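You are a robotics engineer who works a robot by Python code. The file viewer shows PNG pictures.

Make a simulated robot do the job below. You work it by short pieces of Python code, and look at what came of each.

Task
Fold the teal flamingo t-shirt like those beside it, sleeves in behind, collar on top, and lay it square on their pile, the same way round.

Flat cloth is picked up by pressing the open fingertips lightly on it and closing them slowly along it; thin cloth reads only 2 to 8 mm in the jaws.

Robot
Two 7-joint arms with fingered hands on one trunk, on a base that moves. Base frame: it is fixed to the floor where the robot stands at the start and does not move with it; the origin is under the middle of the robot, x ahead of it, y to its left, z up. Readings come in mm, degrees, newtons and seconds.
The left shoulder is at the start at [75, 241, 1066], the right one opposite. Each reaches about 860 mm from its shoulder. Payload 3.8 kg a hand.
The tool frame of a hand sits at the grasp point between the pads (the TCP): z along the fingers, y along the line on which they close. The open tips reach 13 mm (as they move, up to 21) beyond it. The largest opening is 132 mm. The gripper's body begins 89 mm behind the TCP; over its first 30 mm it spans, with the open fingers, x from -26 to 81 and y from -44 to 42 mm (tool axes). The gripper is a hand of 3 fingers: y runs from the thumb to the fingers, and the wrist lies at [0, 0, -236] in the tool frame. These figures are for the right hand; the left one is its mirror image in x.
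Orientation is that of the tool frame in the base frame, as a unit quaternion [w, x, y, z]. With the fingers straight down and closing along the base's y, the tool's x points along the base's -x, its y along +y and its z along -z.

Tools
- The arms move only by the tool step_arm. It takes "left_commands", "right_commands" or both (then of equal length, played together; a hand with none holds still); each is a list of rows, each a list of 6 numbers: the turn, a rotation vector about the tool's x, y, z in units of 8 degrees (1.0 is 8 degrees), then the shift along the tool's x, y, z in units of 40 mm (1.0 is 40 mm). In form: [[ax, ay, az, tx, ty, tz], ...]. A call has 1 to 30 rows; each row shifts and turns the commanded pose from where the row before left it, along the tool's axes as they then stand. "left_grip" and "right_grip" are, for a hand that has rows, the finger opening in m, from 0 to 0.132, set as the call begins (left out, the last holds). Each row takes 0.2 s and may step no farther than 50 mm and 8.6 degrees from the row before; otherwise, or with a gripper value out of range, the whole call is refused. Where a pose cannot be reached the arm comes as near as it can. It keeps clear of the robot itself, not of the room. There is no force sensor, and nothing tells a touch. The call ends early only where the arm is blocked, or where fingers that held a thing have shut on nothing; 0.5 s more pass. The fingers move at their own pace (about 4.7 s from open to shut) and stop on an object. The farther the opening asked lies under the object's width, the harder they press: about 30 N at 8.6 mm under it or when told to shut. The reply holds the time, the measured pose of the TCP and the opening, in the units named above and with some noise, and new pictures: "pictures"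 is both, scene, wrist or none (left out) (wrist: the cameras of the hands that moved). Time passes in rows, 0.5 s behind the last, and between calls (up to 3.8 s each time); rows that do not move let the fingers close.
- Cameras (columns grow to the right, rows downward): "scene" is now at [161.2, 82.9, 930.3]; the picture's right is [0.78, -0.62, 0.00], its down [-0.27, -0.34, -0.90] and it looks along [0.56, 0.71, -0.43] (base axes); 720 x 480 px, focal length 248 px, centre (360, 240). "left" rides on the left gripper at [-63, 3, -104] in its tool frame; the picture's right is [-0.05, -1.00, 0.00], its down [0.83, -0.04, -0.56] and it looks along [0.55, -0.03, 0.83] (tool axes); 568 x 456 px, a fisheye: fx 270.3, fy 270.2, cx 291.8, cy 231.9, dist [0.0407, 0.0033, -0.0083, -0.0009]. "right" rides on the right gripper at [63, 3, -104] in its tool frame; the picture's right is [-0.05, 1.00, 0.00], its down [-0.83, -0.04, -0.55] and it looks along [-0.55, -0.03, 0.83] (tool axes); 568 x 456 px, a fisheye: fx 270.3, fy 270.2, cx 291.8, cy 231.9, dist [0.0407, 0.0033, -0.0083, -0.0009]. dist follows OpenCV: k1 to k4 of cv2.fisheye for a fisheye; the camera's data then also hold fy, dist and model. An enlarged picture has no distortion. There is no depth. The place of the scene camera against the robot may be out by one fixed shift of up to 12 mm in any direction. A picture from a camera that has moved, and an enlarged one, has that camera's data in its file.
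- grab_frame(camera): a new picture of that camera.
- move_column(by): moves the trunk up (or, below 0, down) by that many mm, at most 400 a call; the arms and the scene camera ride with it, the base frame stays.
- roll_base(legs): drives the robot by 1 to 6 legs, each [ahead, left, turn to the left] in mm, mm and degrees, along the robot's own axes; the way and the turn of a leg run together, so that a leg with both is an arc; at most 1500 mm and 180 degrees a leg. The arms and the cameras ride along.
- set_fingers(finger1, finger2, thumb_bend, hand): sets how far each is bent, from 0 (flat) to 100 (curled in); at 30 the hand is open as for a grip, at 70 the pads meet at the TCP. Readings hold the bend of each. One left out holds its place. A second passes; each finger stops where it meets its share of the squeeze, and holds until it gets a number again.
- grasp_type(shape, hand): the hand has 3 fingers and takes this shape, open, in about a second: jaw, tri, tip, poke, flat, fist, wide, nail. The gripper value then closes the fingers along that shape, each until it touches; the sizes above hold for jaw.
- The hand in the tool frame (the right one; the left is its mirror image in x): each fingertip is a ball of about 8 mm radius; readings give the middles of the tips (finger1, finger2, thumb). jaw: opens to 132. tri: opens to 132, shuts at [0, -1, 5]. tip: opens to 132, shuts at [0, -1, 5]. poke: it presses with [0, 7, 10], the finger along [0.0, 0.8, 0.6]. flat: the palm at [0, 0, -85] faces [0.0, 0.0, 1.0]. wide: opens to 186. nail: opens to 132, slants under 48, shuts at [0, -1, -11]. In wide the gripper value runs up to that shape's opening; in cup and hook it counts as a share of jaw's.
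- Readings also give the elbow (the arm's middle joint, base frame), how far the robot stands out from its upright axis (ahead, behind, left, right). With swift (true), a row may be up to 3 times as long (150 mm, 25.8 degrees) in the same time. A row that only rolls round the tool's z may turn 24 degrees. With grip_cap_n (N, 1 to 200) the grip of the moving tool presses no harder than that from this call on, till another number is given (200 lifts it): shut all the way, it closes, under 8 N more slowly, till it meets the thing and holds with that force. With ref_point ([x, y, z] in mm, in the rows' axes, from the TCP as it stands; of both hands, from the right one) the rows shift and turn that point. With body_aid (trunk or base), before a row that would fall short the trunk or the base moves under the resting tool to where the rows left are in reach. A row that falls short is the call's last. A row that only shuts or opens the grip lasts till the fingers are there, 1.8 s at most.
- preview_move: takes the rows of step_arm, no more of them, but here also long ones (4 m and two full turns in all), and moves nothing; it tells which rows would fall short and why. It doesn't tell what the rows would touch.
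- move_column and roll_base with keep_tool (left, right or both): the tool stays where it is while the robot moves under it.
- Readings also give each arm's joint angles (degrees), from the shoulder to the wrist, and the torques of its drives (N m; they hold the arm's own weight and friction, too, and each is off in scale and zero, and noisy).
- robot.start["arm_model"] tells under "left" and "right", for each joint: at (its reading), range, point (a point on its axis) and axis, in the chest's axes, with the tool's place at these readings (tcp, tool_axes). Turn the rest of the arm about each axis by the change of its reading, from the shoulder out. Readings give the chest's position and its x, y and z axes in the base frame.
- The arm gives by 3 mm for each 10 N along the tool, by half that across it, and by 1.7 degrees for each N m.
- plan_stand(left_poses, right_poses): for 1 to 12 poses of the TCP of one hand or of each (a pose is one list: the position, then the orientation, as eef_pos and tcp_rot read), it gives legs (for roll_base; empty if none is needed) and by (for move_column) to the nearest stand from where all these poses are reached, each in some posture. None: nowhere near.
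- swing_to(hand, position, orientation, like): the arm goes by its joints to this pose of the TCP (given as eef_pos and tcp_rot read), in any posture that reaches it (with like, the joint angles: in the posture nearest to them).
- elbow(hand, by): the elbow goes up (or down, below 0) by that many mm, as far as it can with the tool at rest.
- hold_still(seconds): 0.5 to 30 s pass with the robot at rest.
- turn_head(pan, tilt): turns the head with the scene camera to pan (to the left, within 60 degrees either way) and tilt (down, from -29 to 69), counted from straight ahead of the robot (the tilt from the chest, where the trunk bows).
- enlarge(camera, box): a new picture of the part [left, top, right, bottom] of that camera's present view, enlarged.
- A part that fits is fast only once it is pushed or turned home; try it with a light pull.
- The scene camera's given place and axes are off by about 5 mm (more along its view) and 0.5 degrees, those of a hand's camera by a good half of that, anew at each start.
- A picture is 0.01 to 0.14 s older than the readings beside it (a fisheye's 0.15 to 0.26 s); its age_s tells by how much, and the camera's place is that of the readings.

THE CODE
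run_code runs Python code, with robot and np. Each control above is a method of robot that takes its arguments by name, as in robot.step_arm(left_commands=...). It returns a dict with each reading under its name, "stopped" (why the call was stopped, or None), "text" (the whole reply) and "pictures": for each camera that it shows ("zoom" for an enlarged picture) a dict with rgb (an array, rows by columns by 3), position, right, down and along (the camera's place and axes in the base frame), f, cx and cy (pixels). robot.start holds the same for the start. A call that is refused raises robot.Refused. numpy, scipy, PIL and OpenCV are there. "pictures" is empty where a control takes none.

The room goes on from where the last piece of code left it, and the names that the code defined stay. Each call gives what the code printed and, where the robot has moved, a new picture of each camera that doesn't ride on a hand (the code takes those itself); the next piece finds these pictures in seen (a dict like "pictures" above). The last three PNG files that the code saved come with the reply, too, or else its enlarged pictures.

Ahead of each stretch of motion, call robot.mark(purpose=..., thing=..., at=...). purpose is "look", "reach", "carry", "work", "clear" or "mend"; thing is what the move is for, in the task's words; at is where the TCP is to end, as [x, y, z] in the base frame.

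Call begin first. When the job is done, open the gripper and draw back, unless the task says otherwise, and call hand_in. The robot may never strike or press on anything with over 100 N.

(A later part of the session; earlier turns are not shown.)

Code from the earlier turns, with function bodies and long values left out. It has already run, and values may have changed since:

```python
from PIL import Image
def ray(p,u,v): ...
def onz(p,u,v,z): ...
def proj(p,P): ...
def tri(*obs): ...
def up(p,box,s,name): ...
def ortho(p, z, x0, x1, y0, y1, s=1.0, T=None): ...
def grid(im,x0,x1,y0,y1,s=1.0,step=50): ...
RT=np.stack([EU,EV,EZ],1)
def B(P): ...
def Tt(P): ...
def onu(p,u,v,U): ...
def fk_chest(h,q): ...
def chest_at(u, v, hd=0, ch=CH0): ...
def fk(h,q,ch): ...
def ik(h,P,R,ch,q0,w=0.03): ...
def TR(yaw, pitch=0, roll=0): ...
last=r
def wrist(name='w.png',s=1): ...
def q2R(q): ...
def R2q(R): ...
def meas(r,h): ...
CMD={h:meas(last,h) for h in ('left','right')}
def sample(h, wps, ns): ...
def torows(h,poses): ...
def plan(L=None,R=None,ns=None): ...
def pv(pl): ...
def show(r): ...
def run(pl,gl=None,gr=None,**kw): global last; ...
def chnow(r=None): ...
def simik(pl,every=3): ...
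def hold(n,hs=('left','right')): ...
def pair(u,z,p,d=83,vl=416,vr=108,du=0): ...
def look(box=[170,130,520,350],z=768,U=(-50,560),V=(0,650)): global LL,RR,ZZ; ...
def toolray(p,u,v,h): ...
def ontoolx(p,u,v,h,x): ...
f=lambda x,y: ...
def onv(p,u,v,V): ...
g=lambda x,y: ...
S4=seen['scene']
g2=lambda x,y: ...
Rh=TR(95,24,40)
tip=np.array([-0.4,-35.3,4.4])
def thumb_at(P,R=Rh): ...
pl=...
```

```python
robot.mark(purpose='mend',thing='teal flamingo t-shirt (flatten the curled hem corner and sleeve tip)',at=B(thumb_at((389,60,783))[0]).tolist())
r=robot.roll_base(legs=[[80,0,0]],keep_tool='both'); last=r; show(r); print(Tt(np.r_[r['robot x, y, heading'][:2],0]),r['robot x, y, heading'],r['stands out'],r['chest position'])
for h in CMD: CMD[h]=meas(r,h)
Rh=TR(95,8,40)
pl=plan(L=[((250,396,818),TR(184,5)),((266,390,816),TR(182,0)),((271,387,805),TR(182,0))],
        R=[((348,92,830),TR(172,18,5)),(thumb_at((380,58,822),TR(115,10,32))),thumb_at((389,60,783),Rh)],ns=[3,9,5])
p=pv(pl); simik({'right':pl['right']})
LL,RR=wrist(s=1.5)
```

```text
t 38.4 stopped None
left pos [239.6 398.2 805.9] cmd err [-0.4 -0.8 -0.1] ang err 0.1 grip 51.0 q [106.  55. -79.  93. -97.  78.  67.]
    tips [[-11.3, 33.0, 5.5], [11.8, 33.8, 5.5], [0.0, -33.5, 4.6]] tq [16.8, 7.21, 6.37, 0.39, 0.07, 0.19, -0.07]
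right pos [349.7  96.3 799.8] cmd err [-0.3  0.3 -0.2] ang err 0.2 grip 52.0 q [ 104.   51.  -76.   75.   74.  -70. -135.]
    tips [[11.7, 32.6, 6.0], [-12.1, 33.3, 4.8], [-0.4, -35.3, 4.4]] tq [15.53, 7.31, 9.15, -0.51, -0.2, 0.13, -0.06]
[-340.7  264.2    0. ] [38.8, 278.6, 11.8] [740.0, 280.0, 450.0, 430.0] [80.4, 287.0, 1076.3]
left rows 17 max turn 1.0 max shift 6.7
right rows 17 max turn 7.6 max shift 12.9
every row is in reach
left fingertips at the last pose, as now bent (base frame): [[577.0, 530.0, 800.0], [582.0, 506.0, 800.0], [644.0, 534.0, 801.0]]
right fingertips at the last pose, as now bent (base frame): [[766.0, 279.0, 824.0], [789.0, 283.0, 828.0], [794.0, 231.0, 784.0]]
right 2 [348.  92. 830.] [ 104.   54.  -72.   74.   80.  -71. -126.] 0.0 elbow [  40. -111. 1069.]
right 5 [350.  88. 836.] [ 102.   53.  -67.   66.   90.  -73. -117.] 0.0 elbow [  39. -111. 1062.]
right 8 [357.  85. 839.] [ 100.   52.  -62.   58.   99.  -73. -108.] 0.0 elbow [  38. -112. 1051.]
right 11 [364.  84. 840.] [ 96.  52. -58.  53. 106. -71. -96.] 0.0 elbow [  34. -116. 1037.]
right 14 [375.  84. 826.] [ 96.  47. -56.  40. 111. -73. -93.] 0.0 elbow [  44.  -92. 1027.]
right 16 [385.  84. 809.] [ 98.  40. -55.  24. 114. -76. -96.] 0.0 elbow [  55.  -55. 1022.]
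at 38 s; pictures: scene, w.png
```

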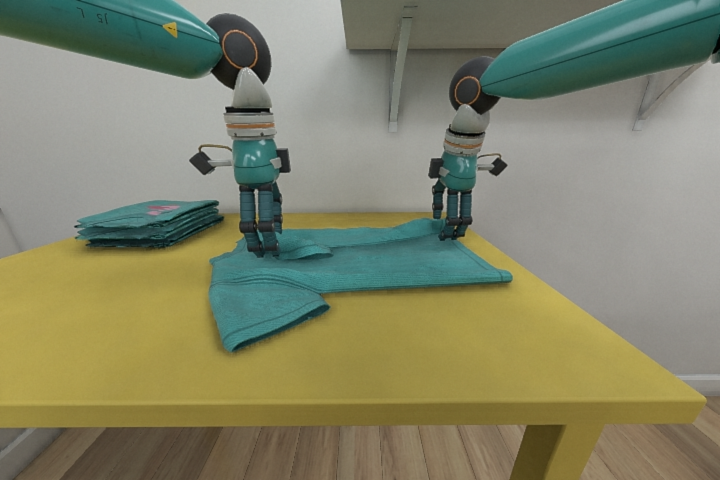

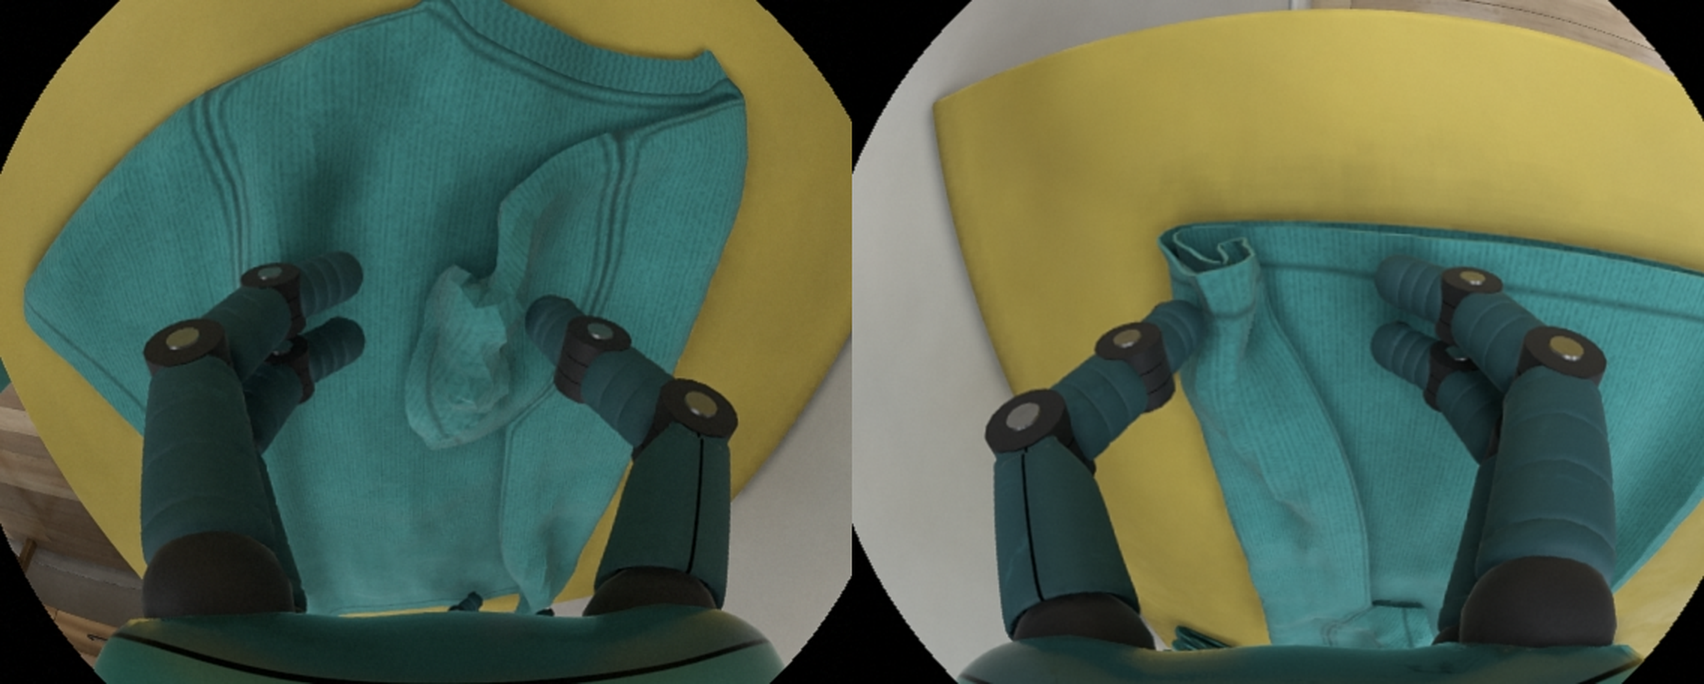

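```python
Rh=TR(98,13,40)
pl=plan(L=[((250,396,818),TR(184,5)),((266,390,816),TR(182,0)),((271,387,805),TR(182,0))],
        R=[((348,92,830),TR(172,18,5)),(thumb_at((380,56,822),TR(117,14,32))),thumb_at((388,58,784),Rh)],ns=[3,9,5])
r=run(pl,gl=32)
LL,RR=wrist(s=1.5)
ZR=robot.enlarge(camera='right',box=[130,130,330,330])['pictures']['zoom']; Image.fromarray(ZR['rgb']).resize((900,900),Image.LANCZOS).save('z.png')
ZZ=robot.enlarge(camera='scene',box=[400,185,505,255])['pictures']['zoom']; Image.fromarray(ZZ['rgb']).save('z2.png')
```

```text
left rows 17 max turn 1.0 max shift 6.7
right rows 17 max turn 7.5 max shift 13.0
left joints allow a turn about the tool's z of: [220.0, -120.0]
right joints allow a turn about the tool's z of: [270.0, -80.0]
t 42.3 stopped None
left pos [270.6 387.1 805.2] cmd err [-0.4  0.1  0.2] ang err 0.2 grip 30.9 q [108.  46. -78.  73. -89.  84.  52.]
    tips [[-11.5, 24.8, 6.2], [12.0, 23.9, 5.8], [0.3, -25.0, 4.2]] tq [18.28, 7.33, 5.92, 0.25, 0.16, 0.12, -0.07]
right pos [381.6  83.2 809.4] cmd err [-0.2  0.4  0.6] ang err 0.1 grip 52.0 q [ 91.  48. -52.  44. 111. -67. -89.]
    tips [[11.7, 32.6, 6.0], [-12.1, 33.3, 4.8], [-0.4, -35.3, 4.4]] tq [15.01, 10.54, 6.79, 2.2, 0.55, 0.25, 0.01]
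at 42 s; pictures: scene, w.png, z.png, z2.png
```

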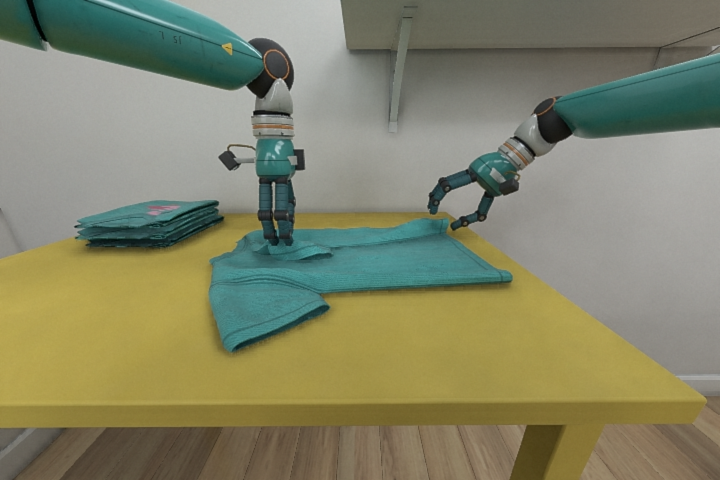

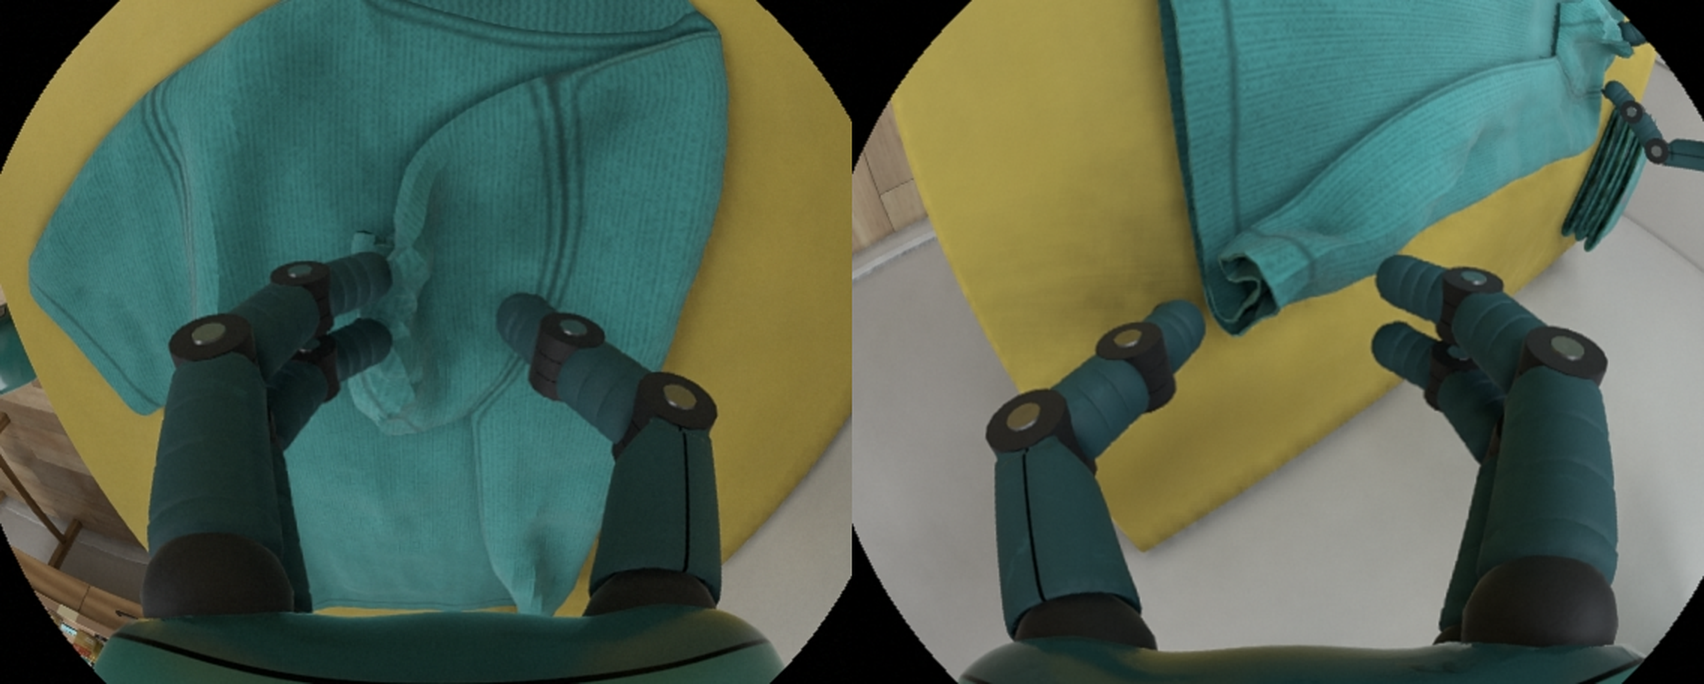

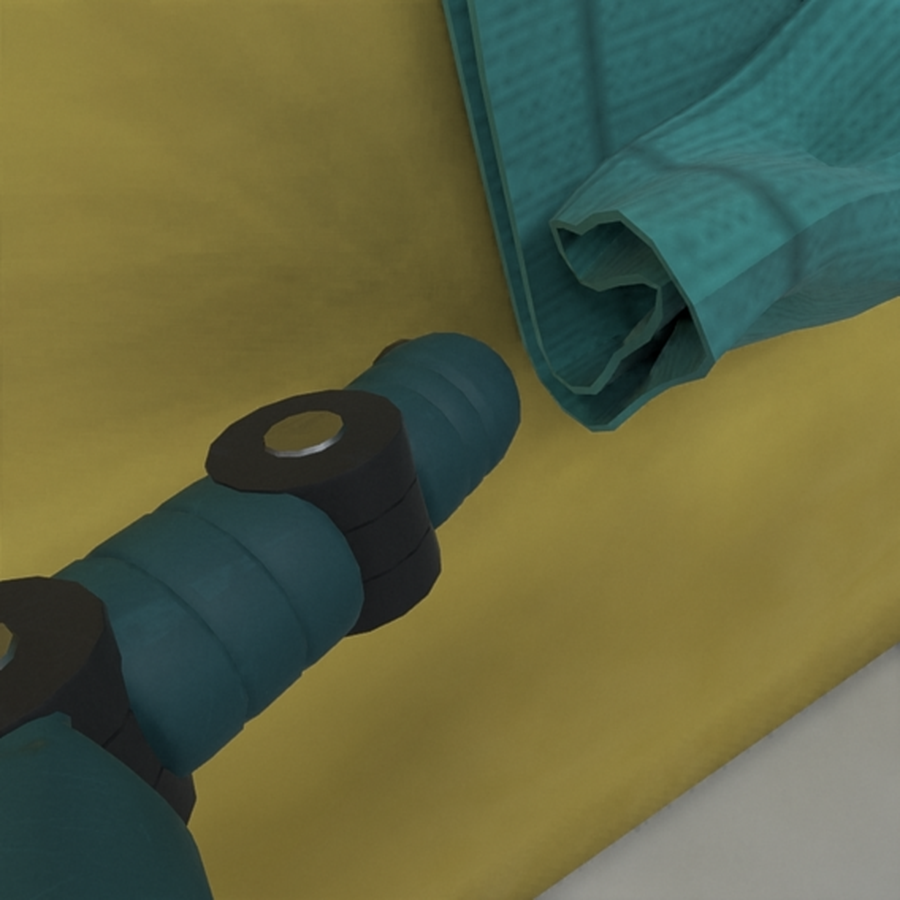

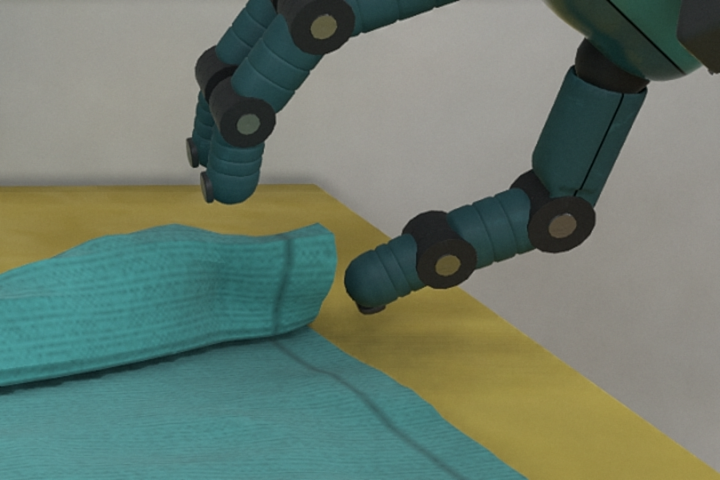

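```python
k=ZR['rgb'].shape[1]/900
print('floor',[Tt(onz(ZR,x*k,y*k,z)) for x,y,z in ((505,300,764),(520,270,768),(470,60,768))])
for V in (76,80,84):
    print(V,[onv(ZR,x*k,y*k,V)[[0,2]].round().tolist() for x,y in ((585,330),(552,222),(582,283),(658,290),(590,390),(695,305),(535,335))])
print('thumb ball',proj(ZR,B([388,58,784]))/k)
Image.fromarray(grid(ortho(LL,778,170,420,280,520,s=3,T=B),170,420,280,520,s=3,step=20)).save('o.png')
```

```text
floor [array([392.8,  76. , 764. ]), array([385.2,  76.7, 768. ]), array([354.3,  72.6, 768. ])]
76 [[383.0, 785.0], [371.0, 778.0], [376.0, 785.0], [367.0, 800.0], [393.0, 786.0], [365.0, 807.0], [394.0, 772.0]]
80 [[390.0, 779.0], [377.0, 772.0], [382.0, 778.0], [372.0, 795.0], [400.0, 780.0], [370.0, 802.0], [401.0, 765.0]]
84 [[396.0, 772.0], [382.0, 765.0], [388.0, 772.0], [378.0, 790.0], [407.0, 773.0], [375.0, 797.0], [408.0, 757.0]]
thumb ball [[456.6 405.6]]
at 42 s; pictures: o.png
```

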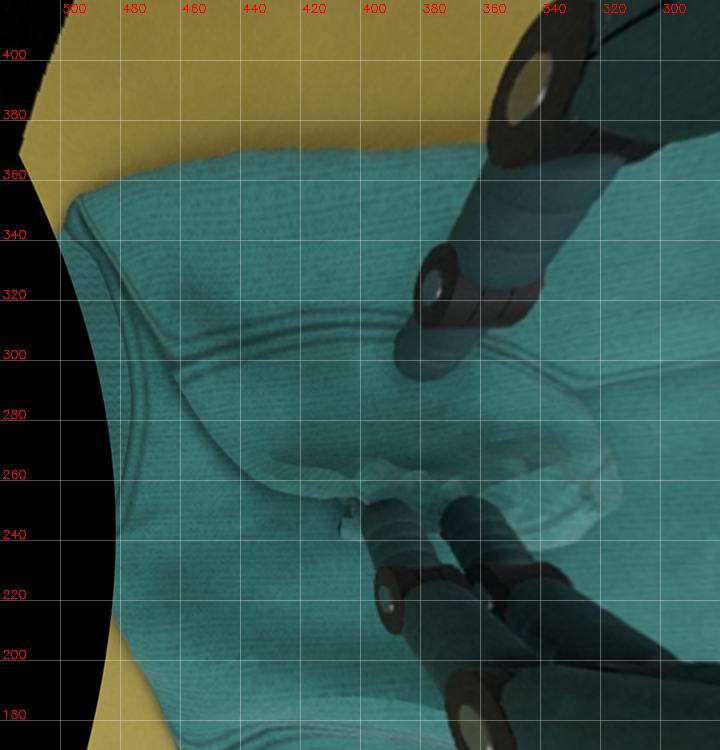

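```python
pl=plan(L=[((266,387,792),TR(182,0)),((266,387,777),TR(182,0))],R=[thumb_at((387,76,781),Rh),thumb_at((386,97,781),Rh)],ns=[3,4])
r=run(pl)
LL,RR=wrist(s=1.5)
ZR=robot.enlarge(camera='right',box=[130,130,330,330])['pictures']['zoom']; Image.fromarray(ZR['rgb']).resize((900,900),Image.LANCZOS).save('z.png')
ZZ=robot.enlarge(camera='scene',box=[230,185,505,275])['pictures']['zoom']; Image.fromarray(ZZ['rgb']).resize((1440,960),Image.LANCZOS).save('z2.png')
```

```text
left rows 7 max turn 0.0 max shift 5.1
right rows 7 max turn 0.0 max shift 6.4
left joints allow a turn about the tool's z of: [220.0, -120.0]
right joints allow a turn about the tool's z of: [270.0, -90.0]
t 44.2 stopped None
left pos [264.9 386.7 779.7] cmd err [-1.1 -0.3  2.7] ang err 0.2 grip 33.0 q [106.  46. -79.  73. -90.  82.  53.]
    tips [[-11.7, 24.0, 5.0], [12.3, 24.0, 4.6], [0.3, -25.0, 4.2]] tq [15.89, 6.19, 4.58, -0.37, -0.02, 0.08, -0.16]
right pos [379.8 122.  806. ] cmd err [-0.1  0.3  0.2] ang err 0.2 grip 52.0 q [ 92.  47. -55.  48. 110. -63. -84.]
    tips [[11.7, 32.6, 6.0], [-12.1, 33.3, 4.8], [-0.4, -35.3, 4.4]] tq [15.54, 10.34, 7.77, 1.82, 0.66, 0.24, 0.01]
at 44 s; pictures: scene, w.png, z.png, z2.png
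```

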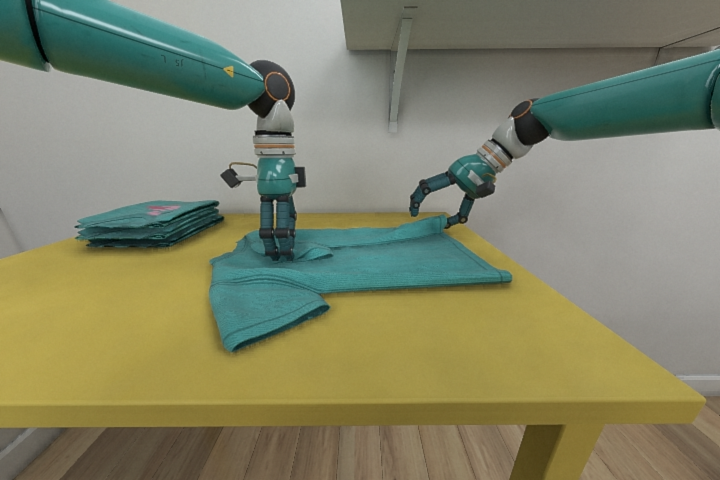

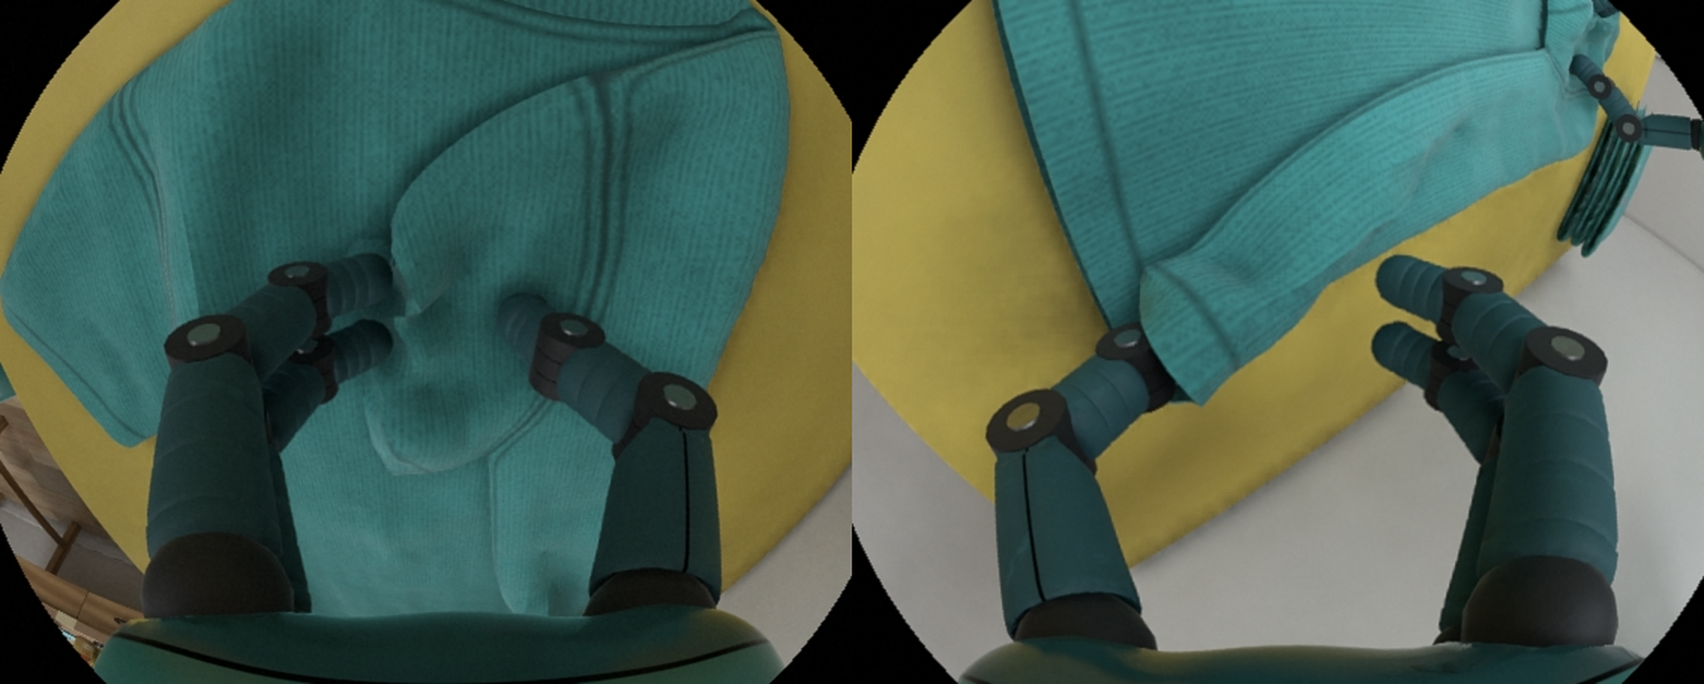

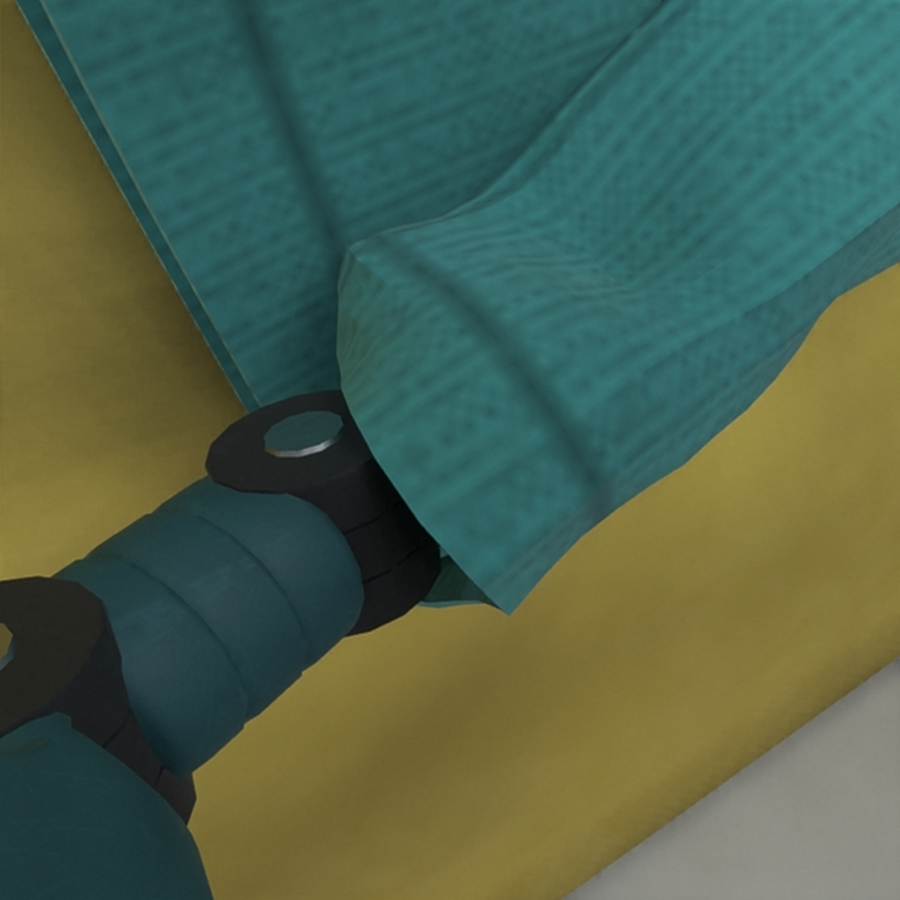

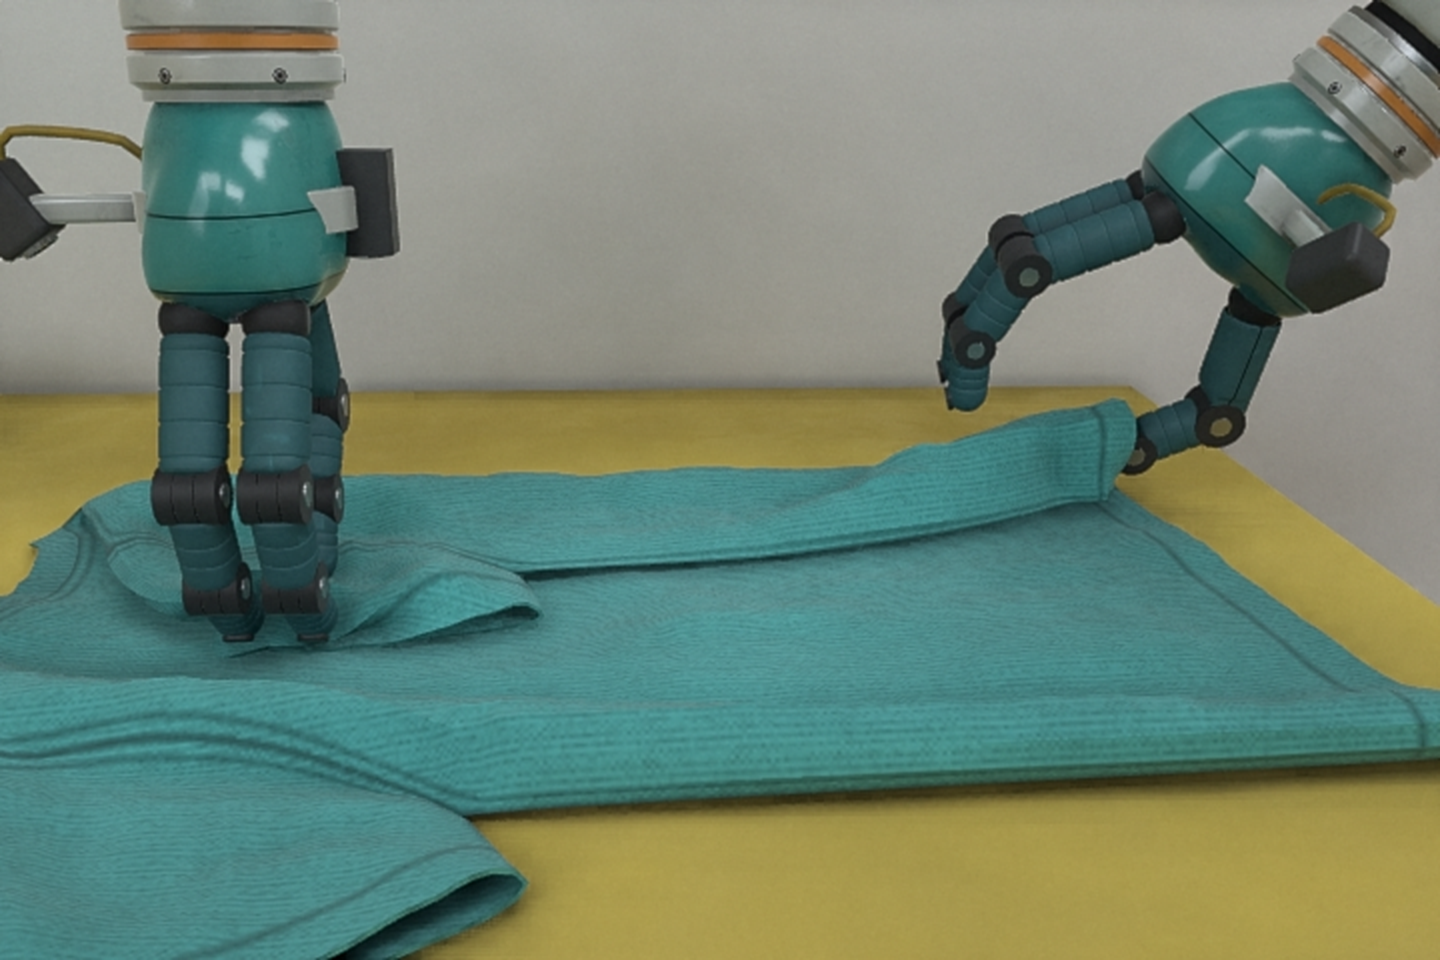

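```python
pl=plan(L=[((249,386,778.5),TR(182,0))],R=[thumb_at((328,92,785),Rh)],ns=[7])
r=run(pl,gl=66)
LL,RR=wrist(s=1.5)
ZZ=robot.enlarge(camera='scene',box=[230,185,505,275])['pictures']['zoom']; Image.fromarray(ZZ['rgb']).resize((1440,960),Image.LANCZOS).save('z2.png')
```

```text
left rows 7 max turn 0.0 max shift 2.4
right rows 7 max turn 0.0 max shift 8.3
left joints allow a turn about the tool's z of: [220.0, -110.0]
right joints allow a turn about the tool's z of: [270.0, -100.0]
t 46.1 stopped None
left pos [249.6 385.9 778.6] cmd err [ 0.6 -0.1  0.1] ang err 0.1 grip 36.4 q [105.  48. -79.  79. -91.  81.  56.]
    tips [[-12.3, 27.9, 3.5], [12.1, 28.0, 5.1], [-0.2, -22.9, 2.9]] tq [17.33, 7.15, 5.81, 0.0, 0.2, 0.21, -0.14]
right pos [321.7 116.7 810.2] cmd err [-0.2 -0.1  0.4] ang err 0.1 grip 52.0 q [ 86.  59. -56.  73. 108. -56. -72.]
    tips [[11.7, 32.6, 6.0], [-12.1, 33.3, 4.8], [-0.4, -35.3, 4.4]] tq [13.66, 9.72, 9.87, 1.19, 0.6, 0.29, -0.04]
at 46 s; pictures: scene, w.png, z2.png
```

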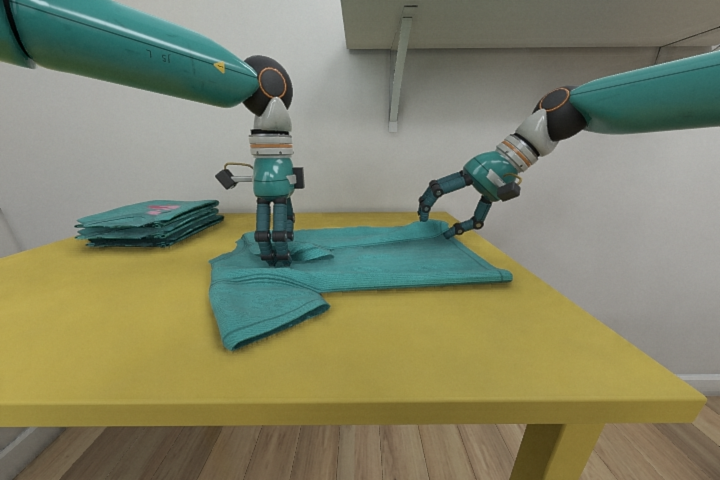

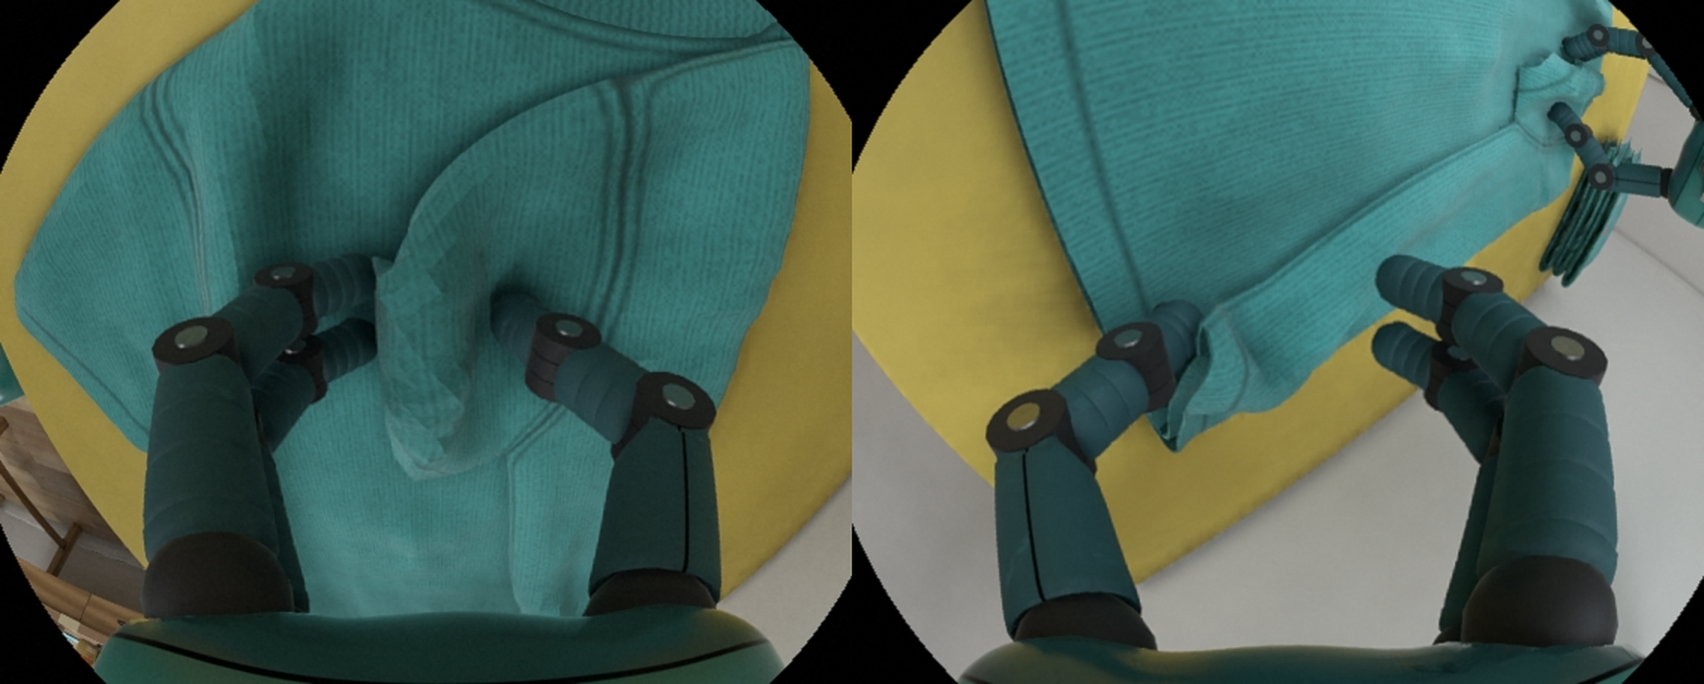

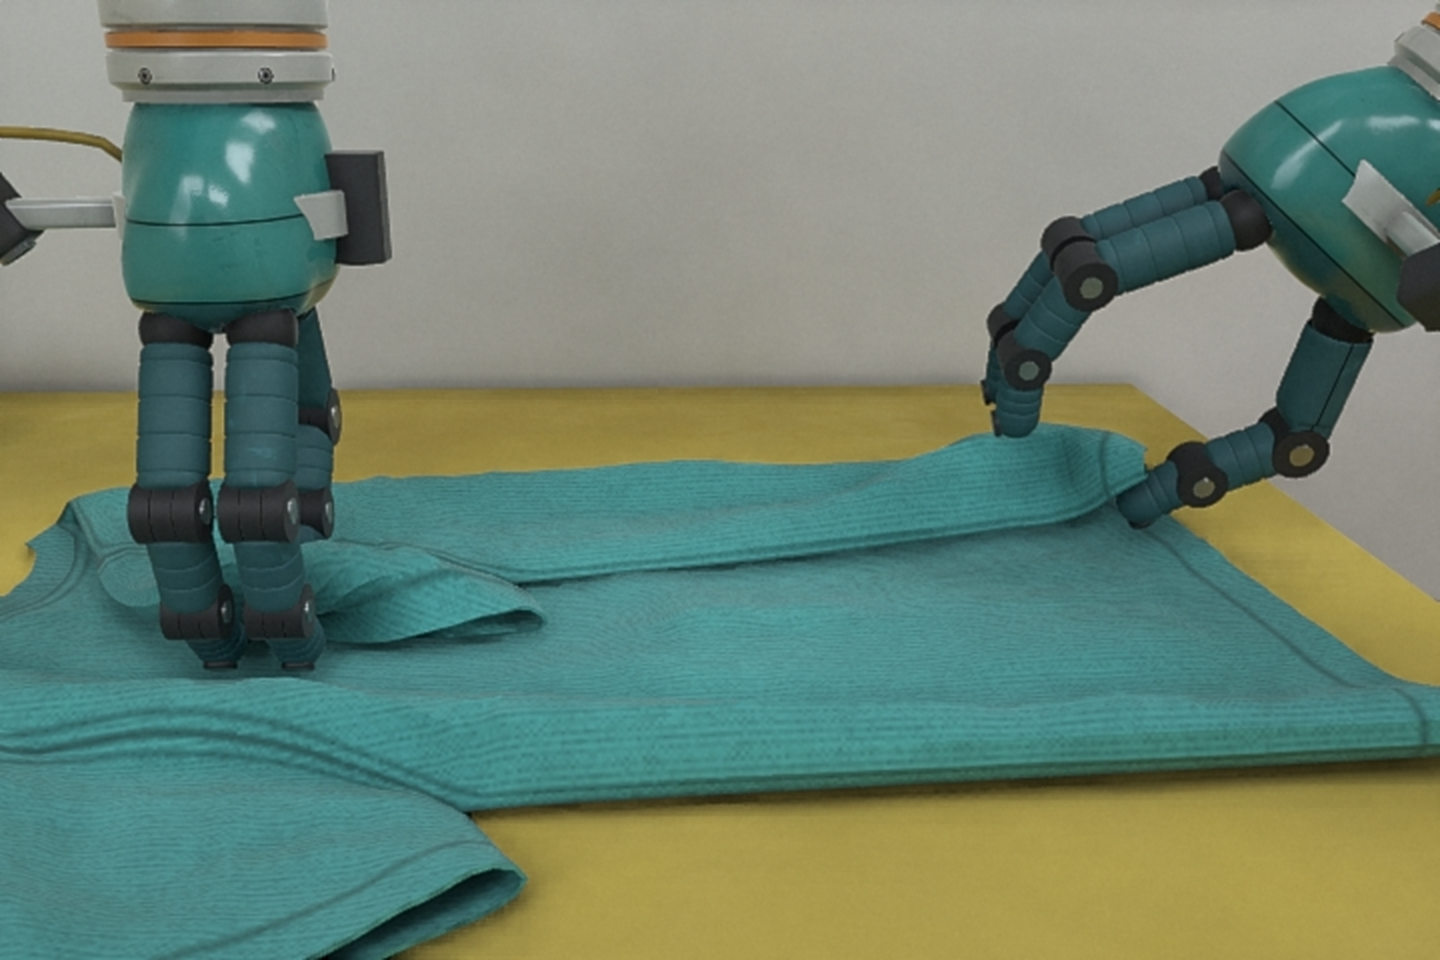

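```python
ZL=robot.enlarge(camera='left',box=[170,60,430,330])['pictures']['zoom']; Image.fromarray(ZL['rgb']).resize((900,900),Image.LANCZOS).save('z.png')
ZR=robot.enlarge(camera='right',box=[420,10,520,110])['pictures']['zoom']; Image.fromarray(ZR['rgb']).resize((900,900),Image.LANCZOS).save('z2.png')
Image.fromarray(grid(ortho(LL,776,170,420,280,520,s=3,T=B),170,420,280,520,s=3,step=20)).save('o.png')
print(last['left_bend'])
```

```text
[58.0, 58.0, 61.0]
at 46 s; pictures: z.png, z2.png, o.png
```

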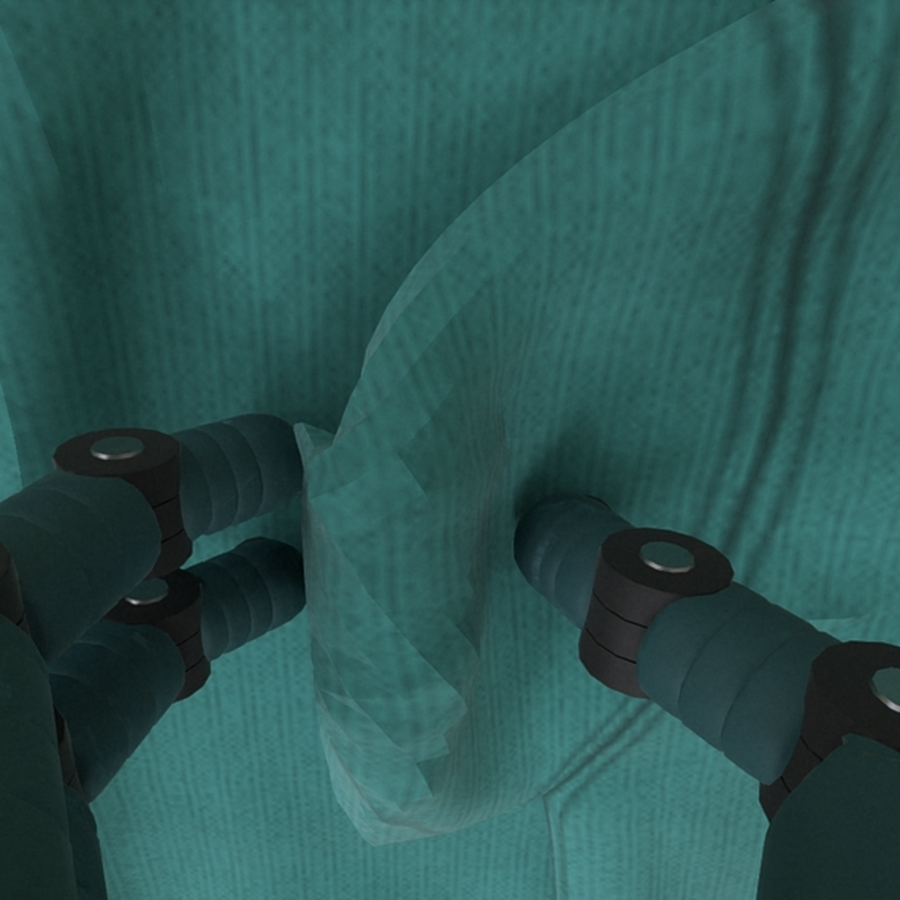

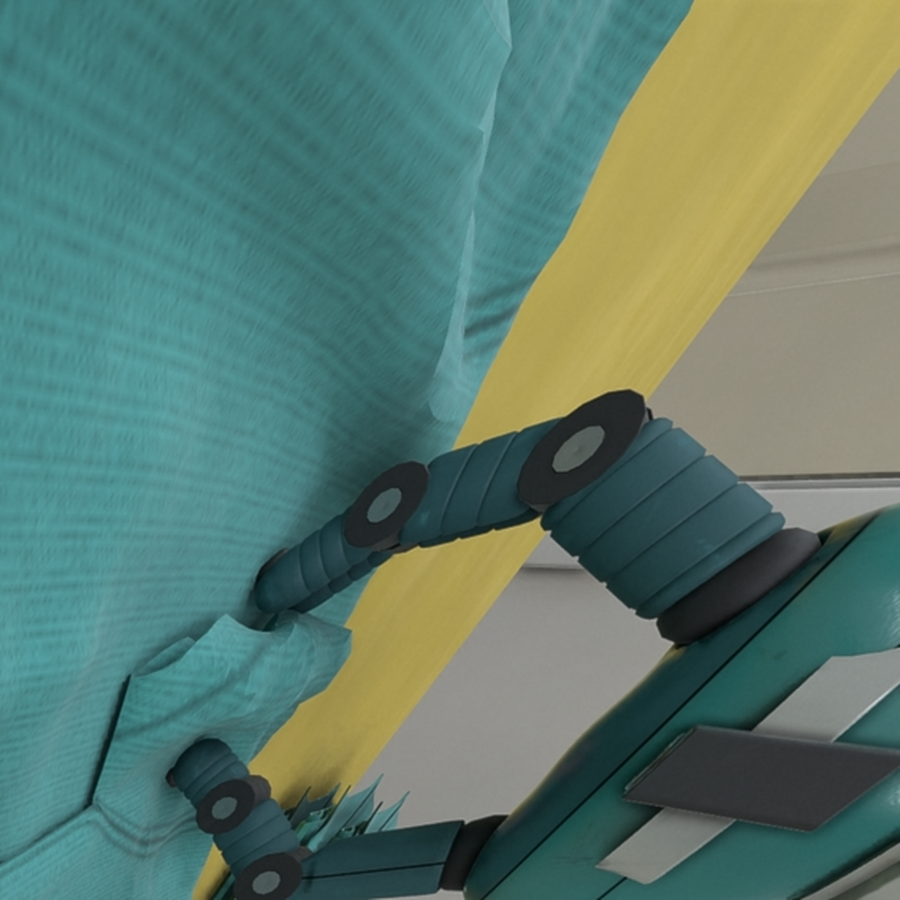

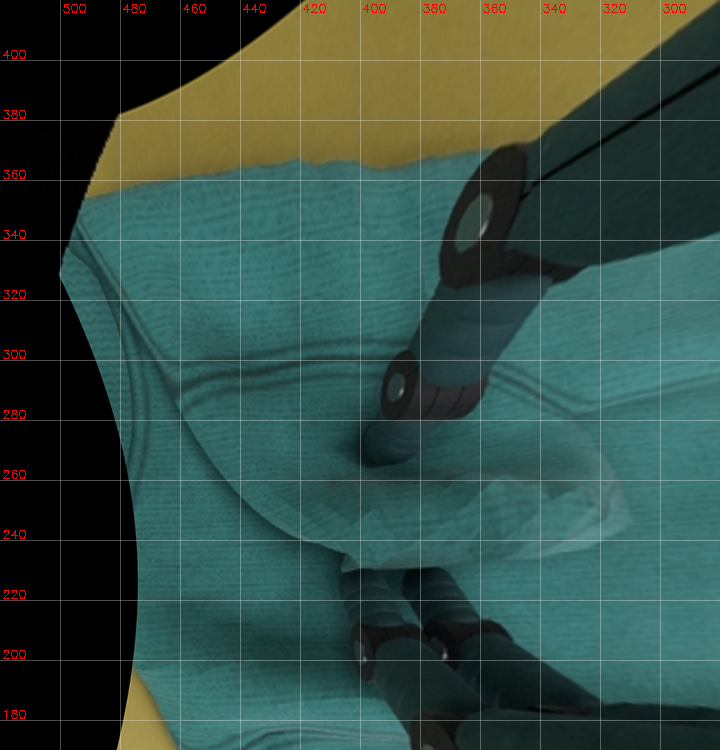

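```python
pl=plan(L=[((250,386,783),TR(184,-8)),((252,387,787.5),TR(184,-8))],R=[thumb_at((322,75,786),Rh),thumb_at((310,50,800),Rh)],ns=[3,9])
p=pv(pl)
if 'every row is in reach' in p['text']:
    r=run(pl,gl=90)
    LL,RR=wrist(s=1.5)
    ZZ=robot.enlarge(camera='scene',box=[200,185,520,305])['pictures']['zoom']; Image.fromarray(ZZ['rgb']).resize((1440,960),Image.LANCZOS).save('z2.png')
    Image.fromarray(grid(ortho(LL,776,170,420,280,520,s=3,T=B),170,420,280,520,s=3,step=20)).save('o.png')
```

```text
left rows 12 max turn 2.7 max shift 1.8
right rows 12 max turn 0.0 max shift 6.7
every row is in reach
left fingertips at the last pose, as now bent (base frame): [[563.0, 526.0, 787.0], [569.0, 503.0, 787.0], [615.0, 528.0, 782.0]]
right fingertips at the last pose, as now bent (base frame): [[688.0, 253.0, 838.0], [711.0, 257.0, 844.0], [719.0, 204.0, 800.0]]
left joints allow a turn about the tool's z of: [220.0, -120.0]
right joints allow a turn about the tool's z of: [270.0, -100.0]
t 48.9 stopped None
left pos [252.9 387.5 787.4] cmd err [ 0.9  0.5 -0.1] ang err 0.1 grip 89.4 q [106.  43. -78.  66. -84.  88.  50.]
    tips [[-12.1, 53.3, 5.5], [12.0, 52.3, 4.9], [-1.1, -53.7, 3.7]] tq [18.53, 6.43, 5.53, -0.03, 0.21, 0.27, -0.09]
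right pos [304.3  75.1 825.3] cmd err [0.4 0.3 0.5] ang err 0.1 grip 52.0 q [ 82.  65. -53.  78. 111. -58. -74.]
    tips [[11.7, 32.6, 6.0], [-12.1, 33.3, 4.8], [-0.4, -35.3, 4.4]] tq [12.92, 11.96, 9.79, 1.58, 0.59, 0.28, 0.04]
at 49 s; pictures: scene, w.png, z2.png, o.png
```

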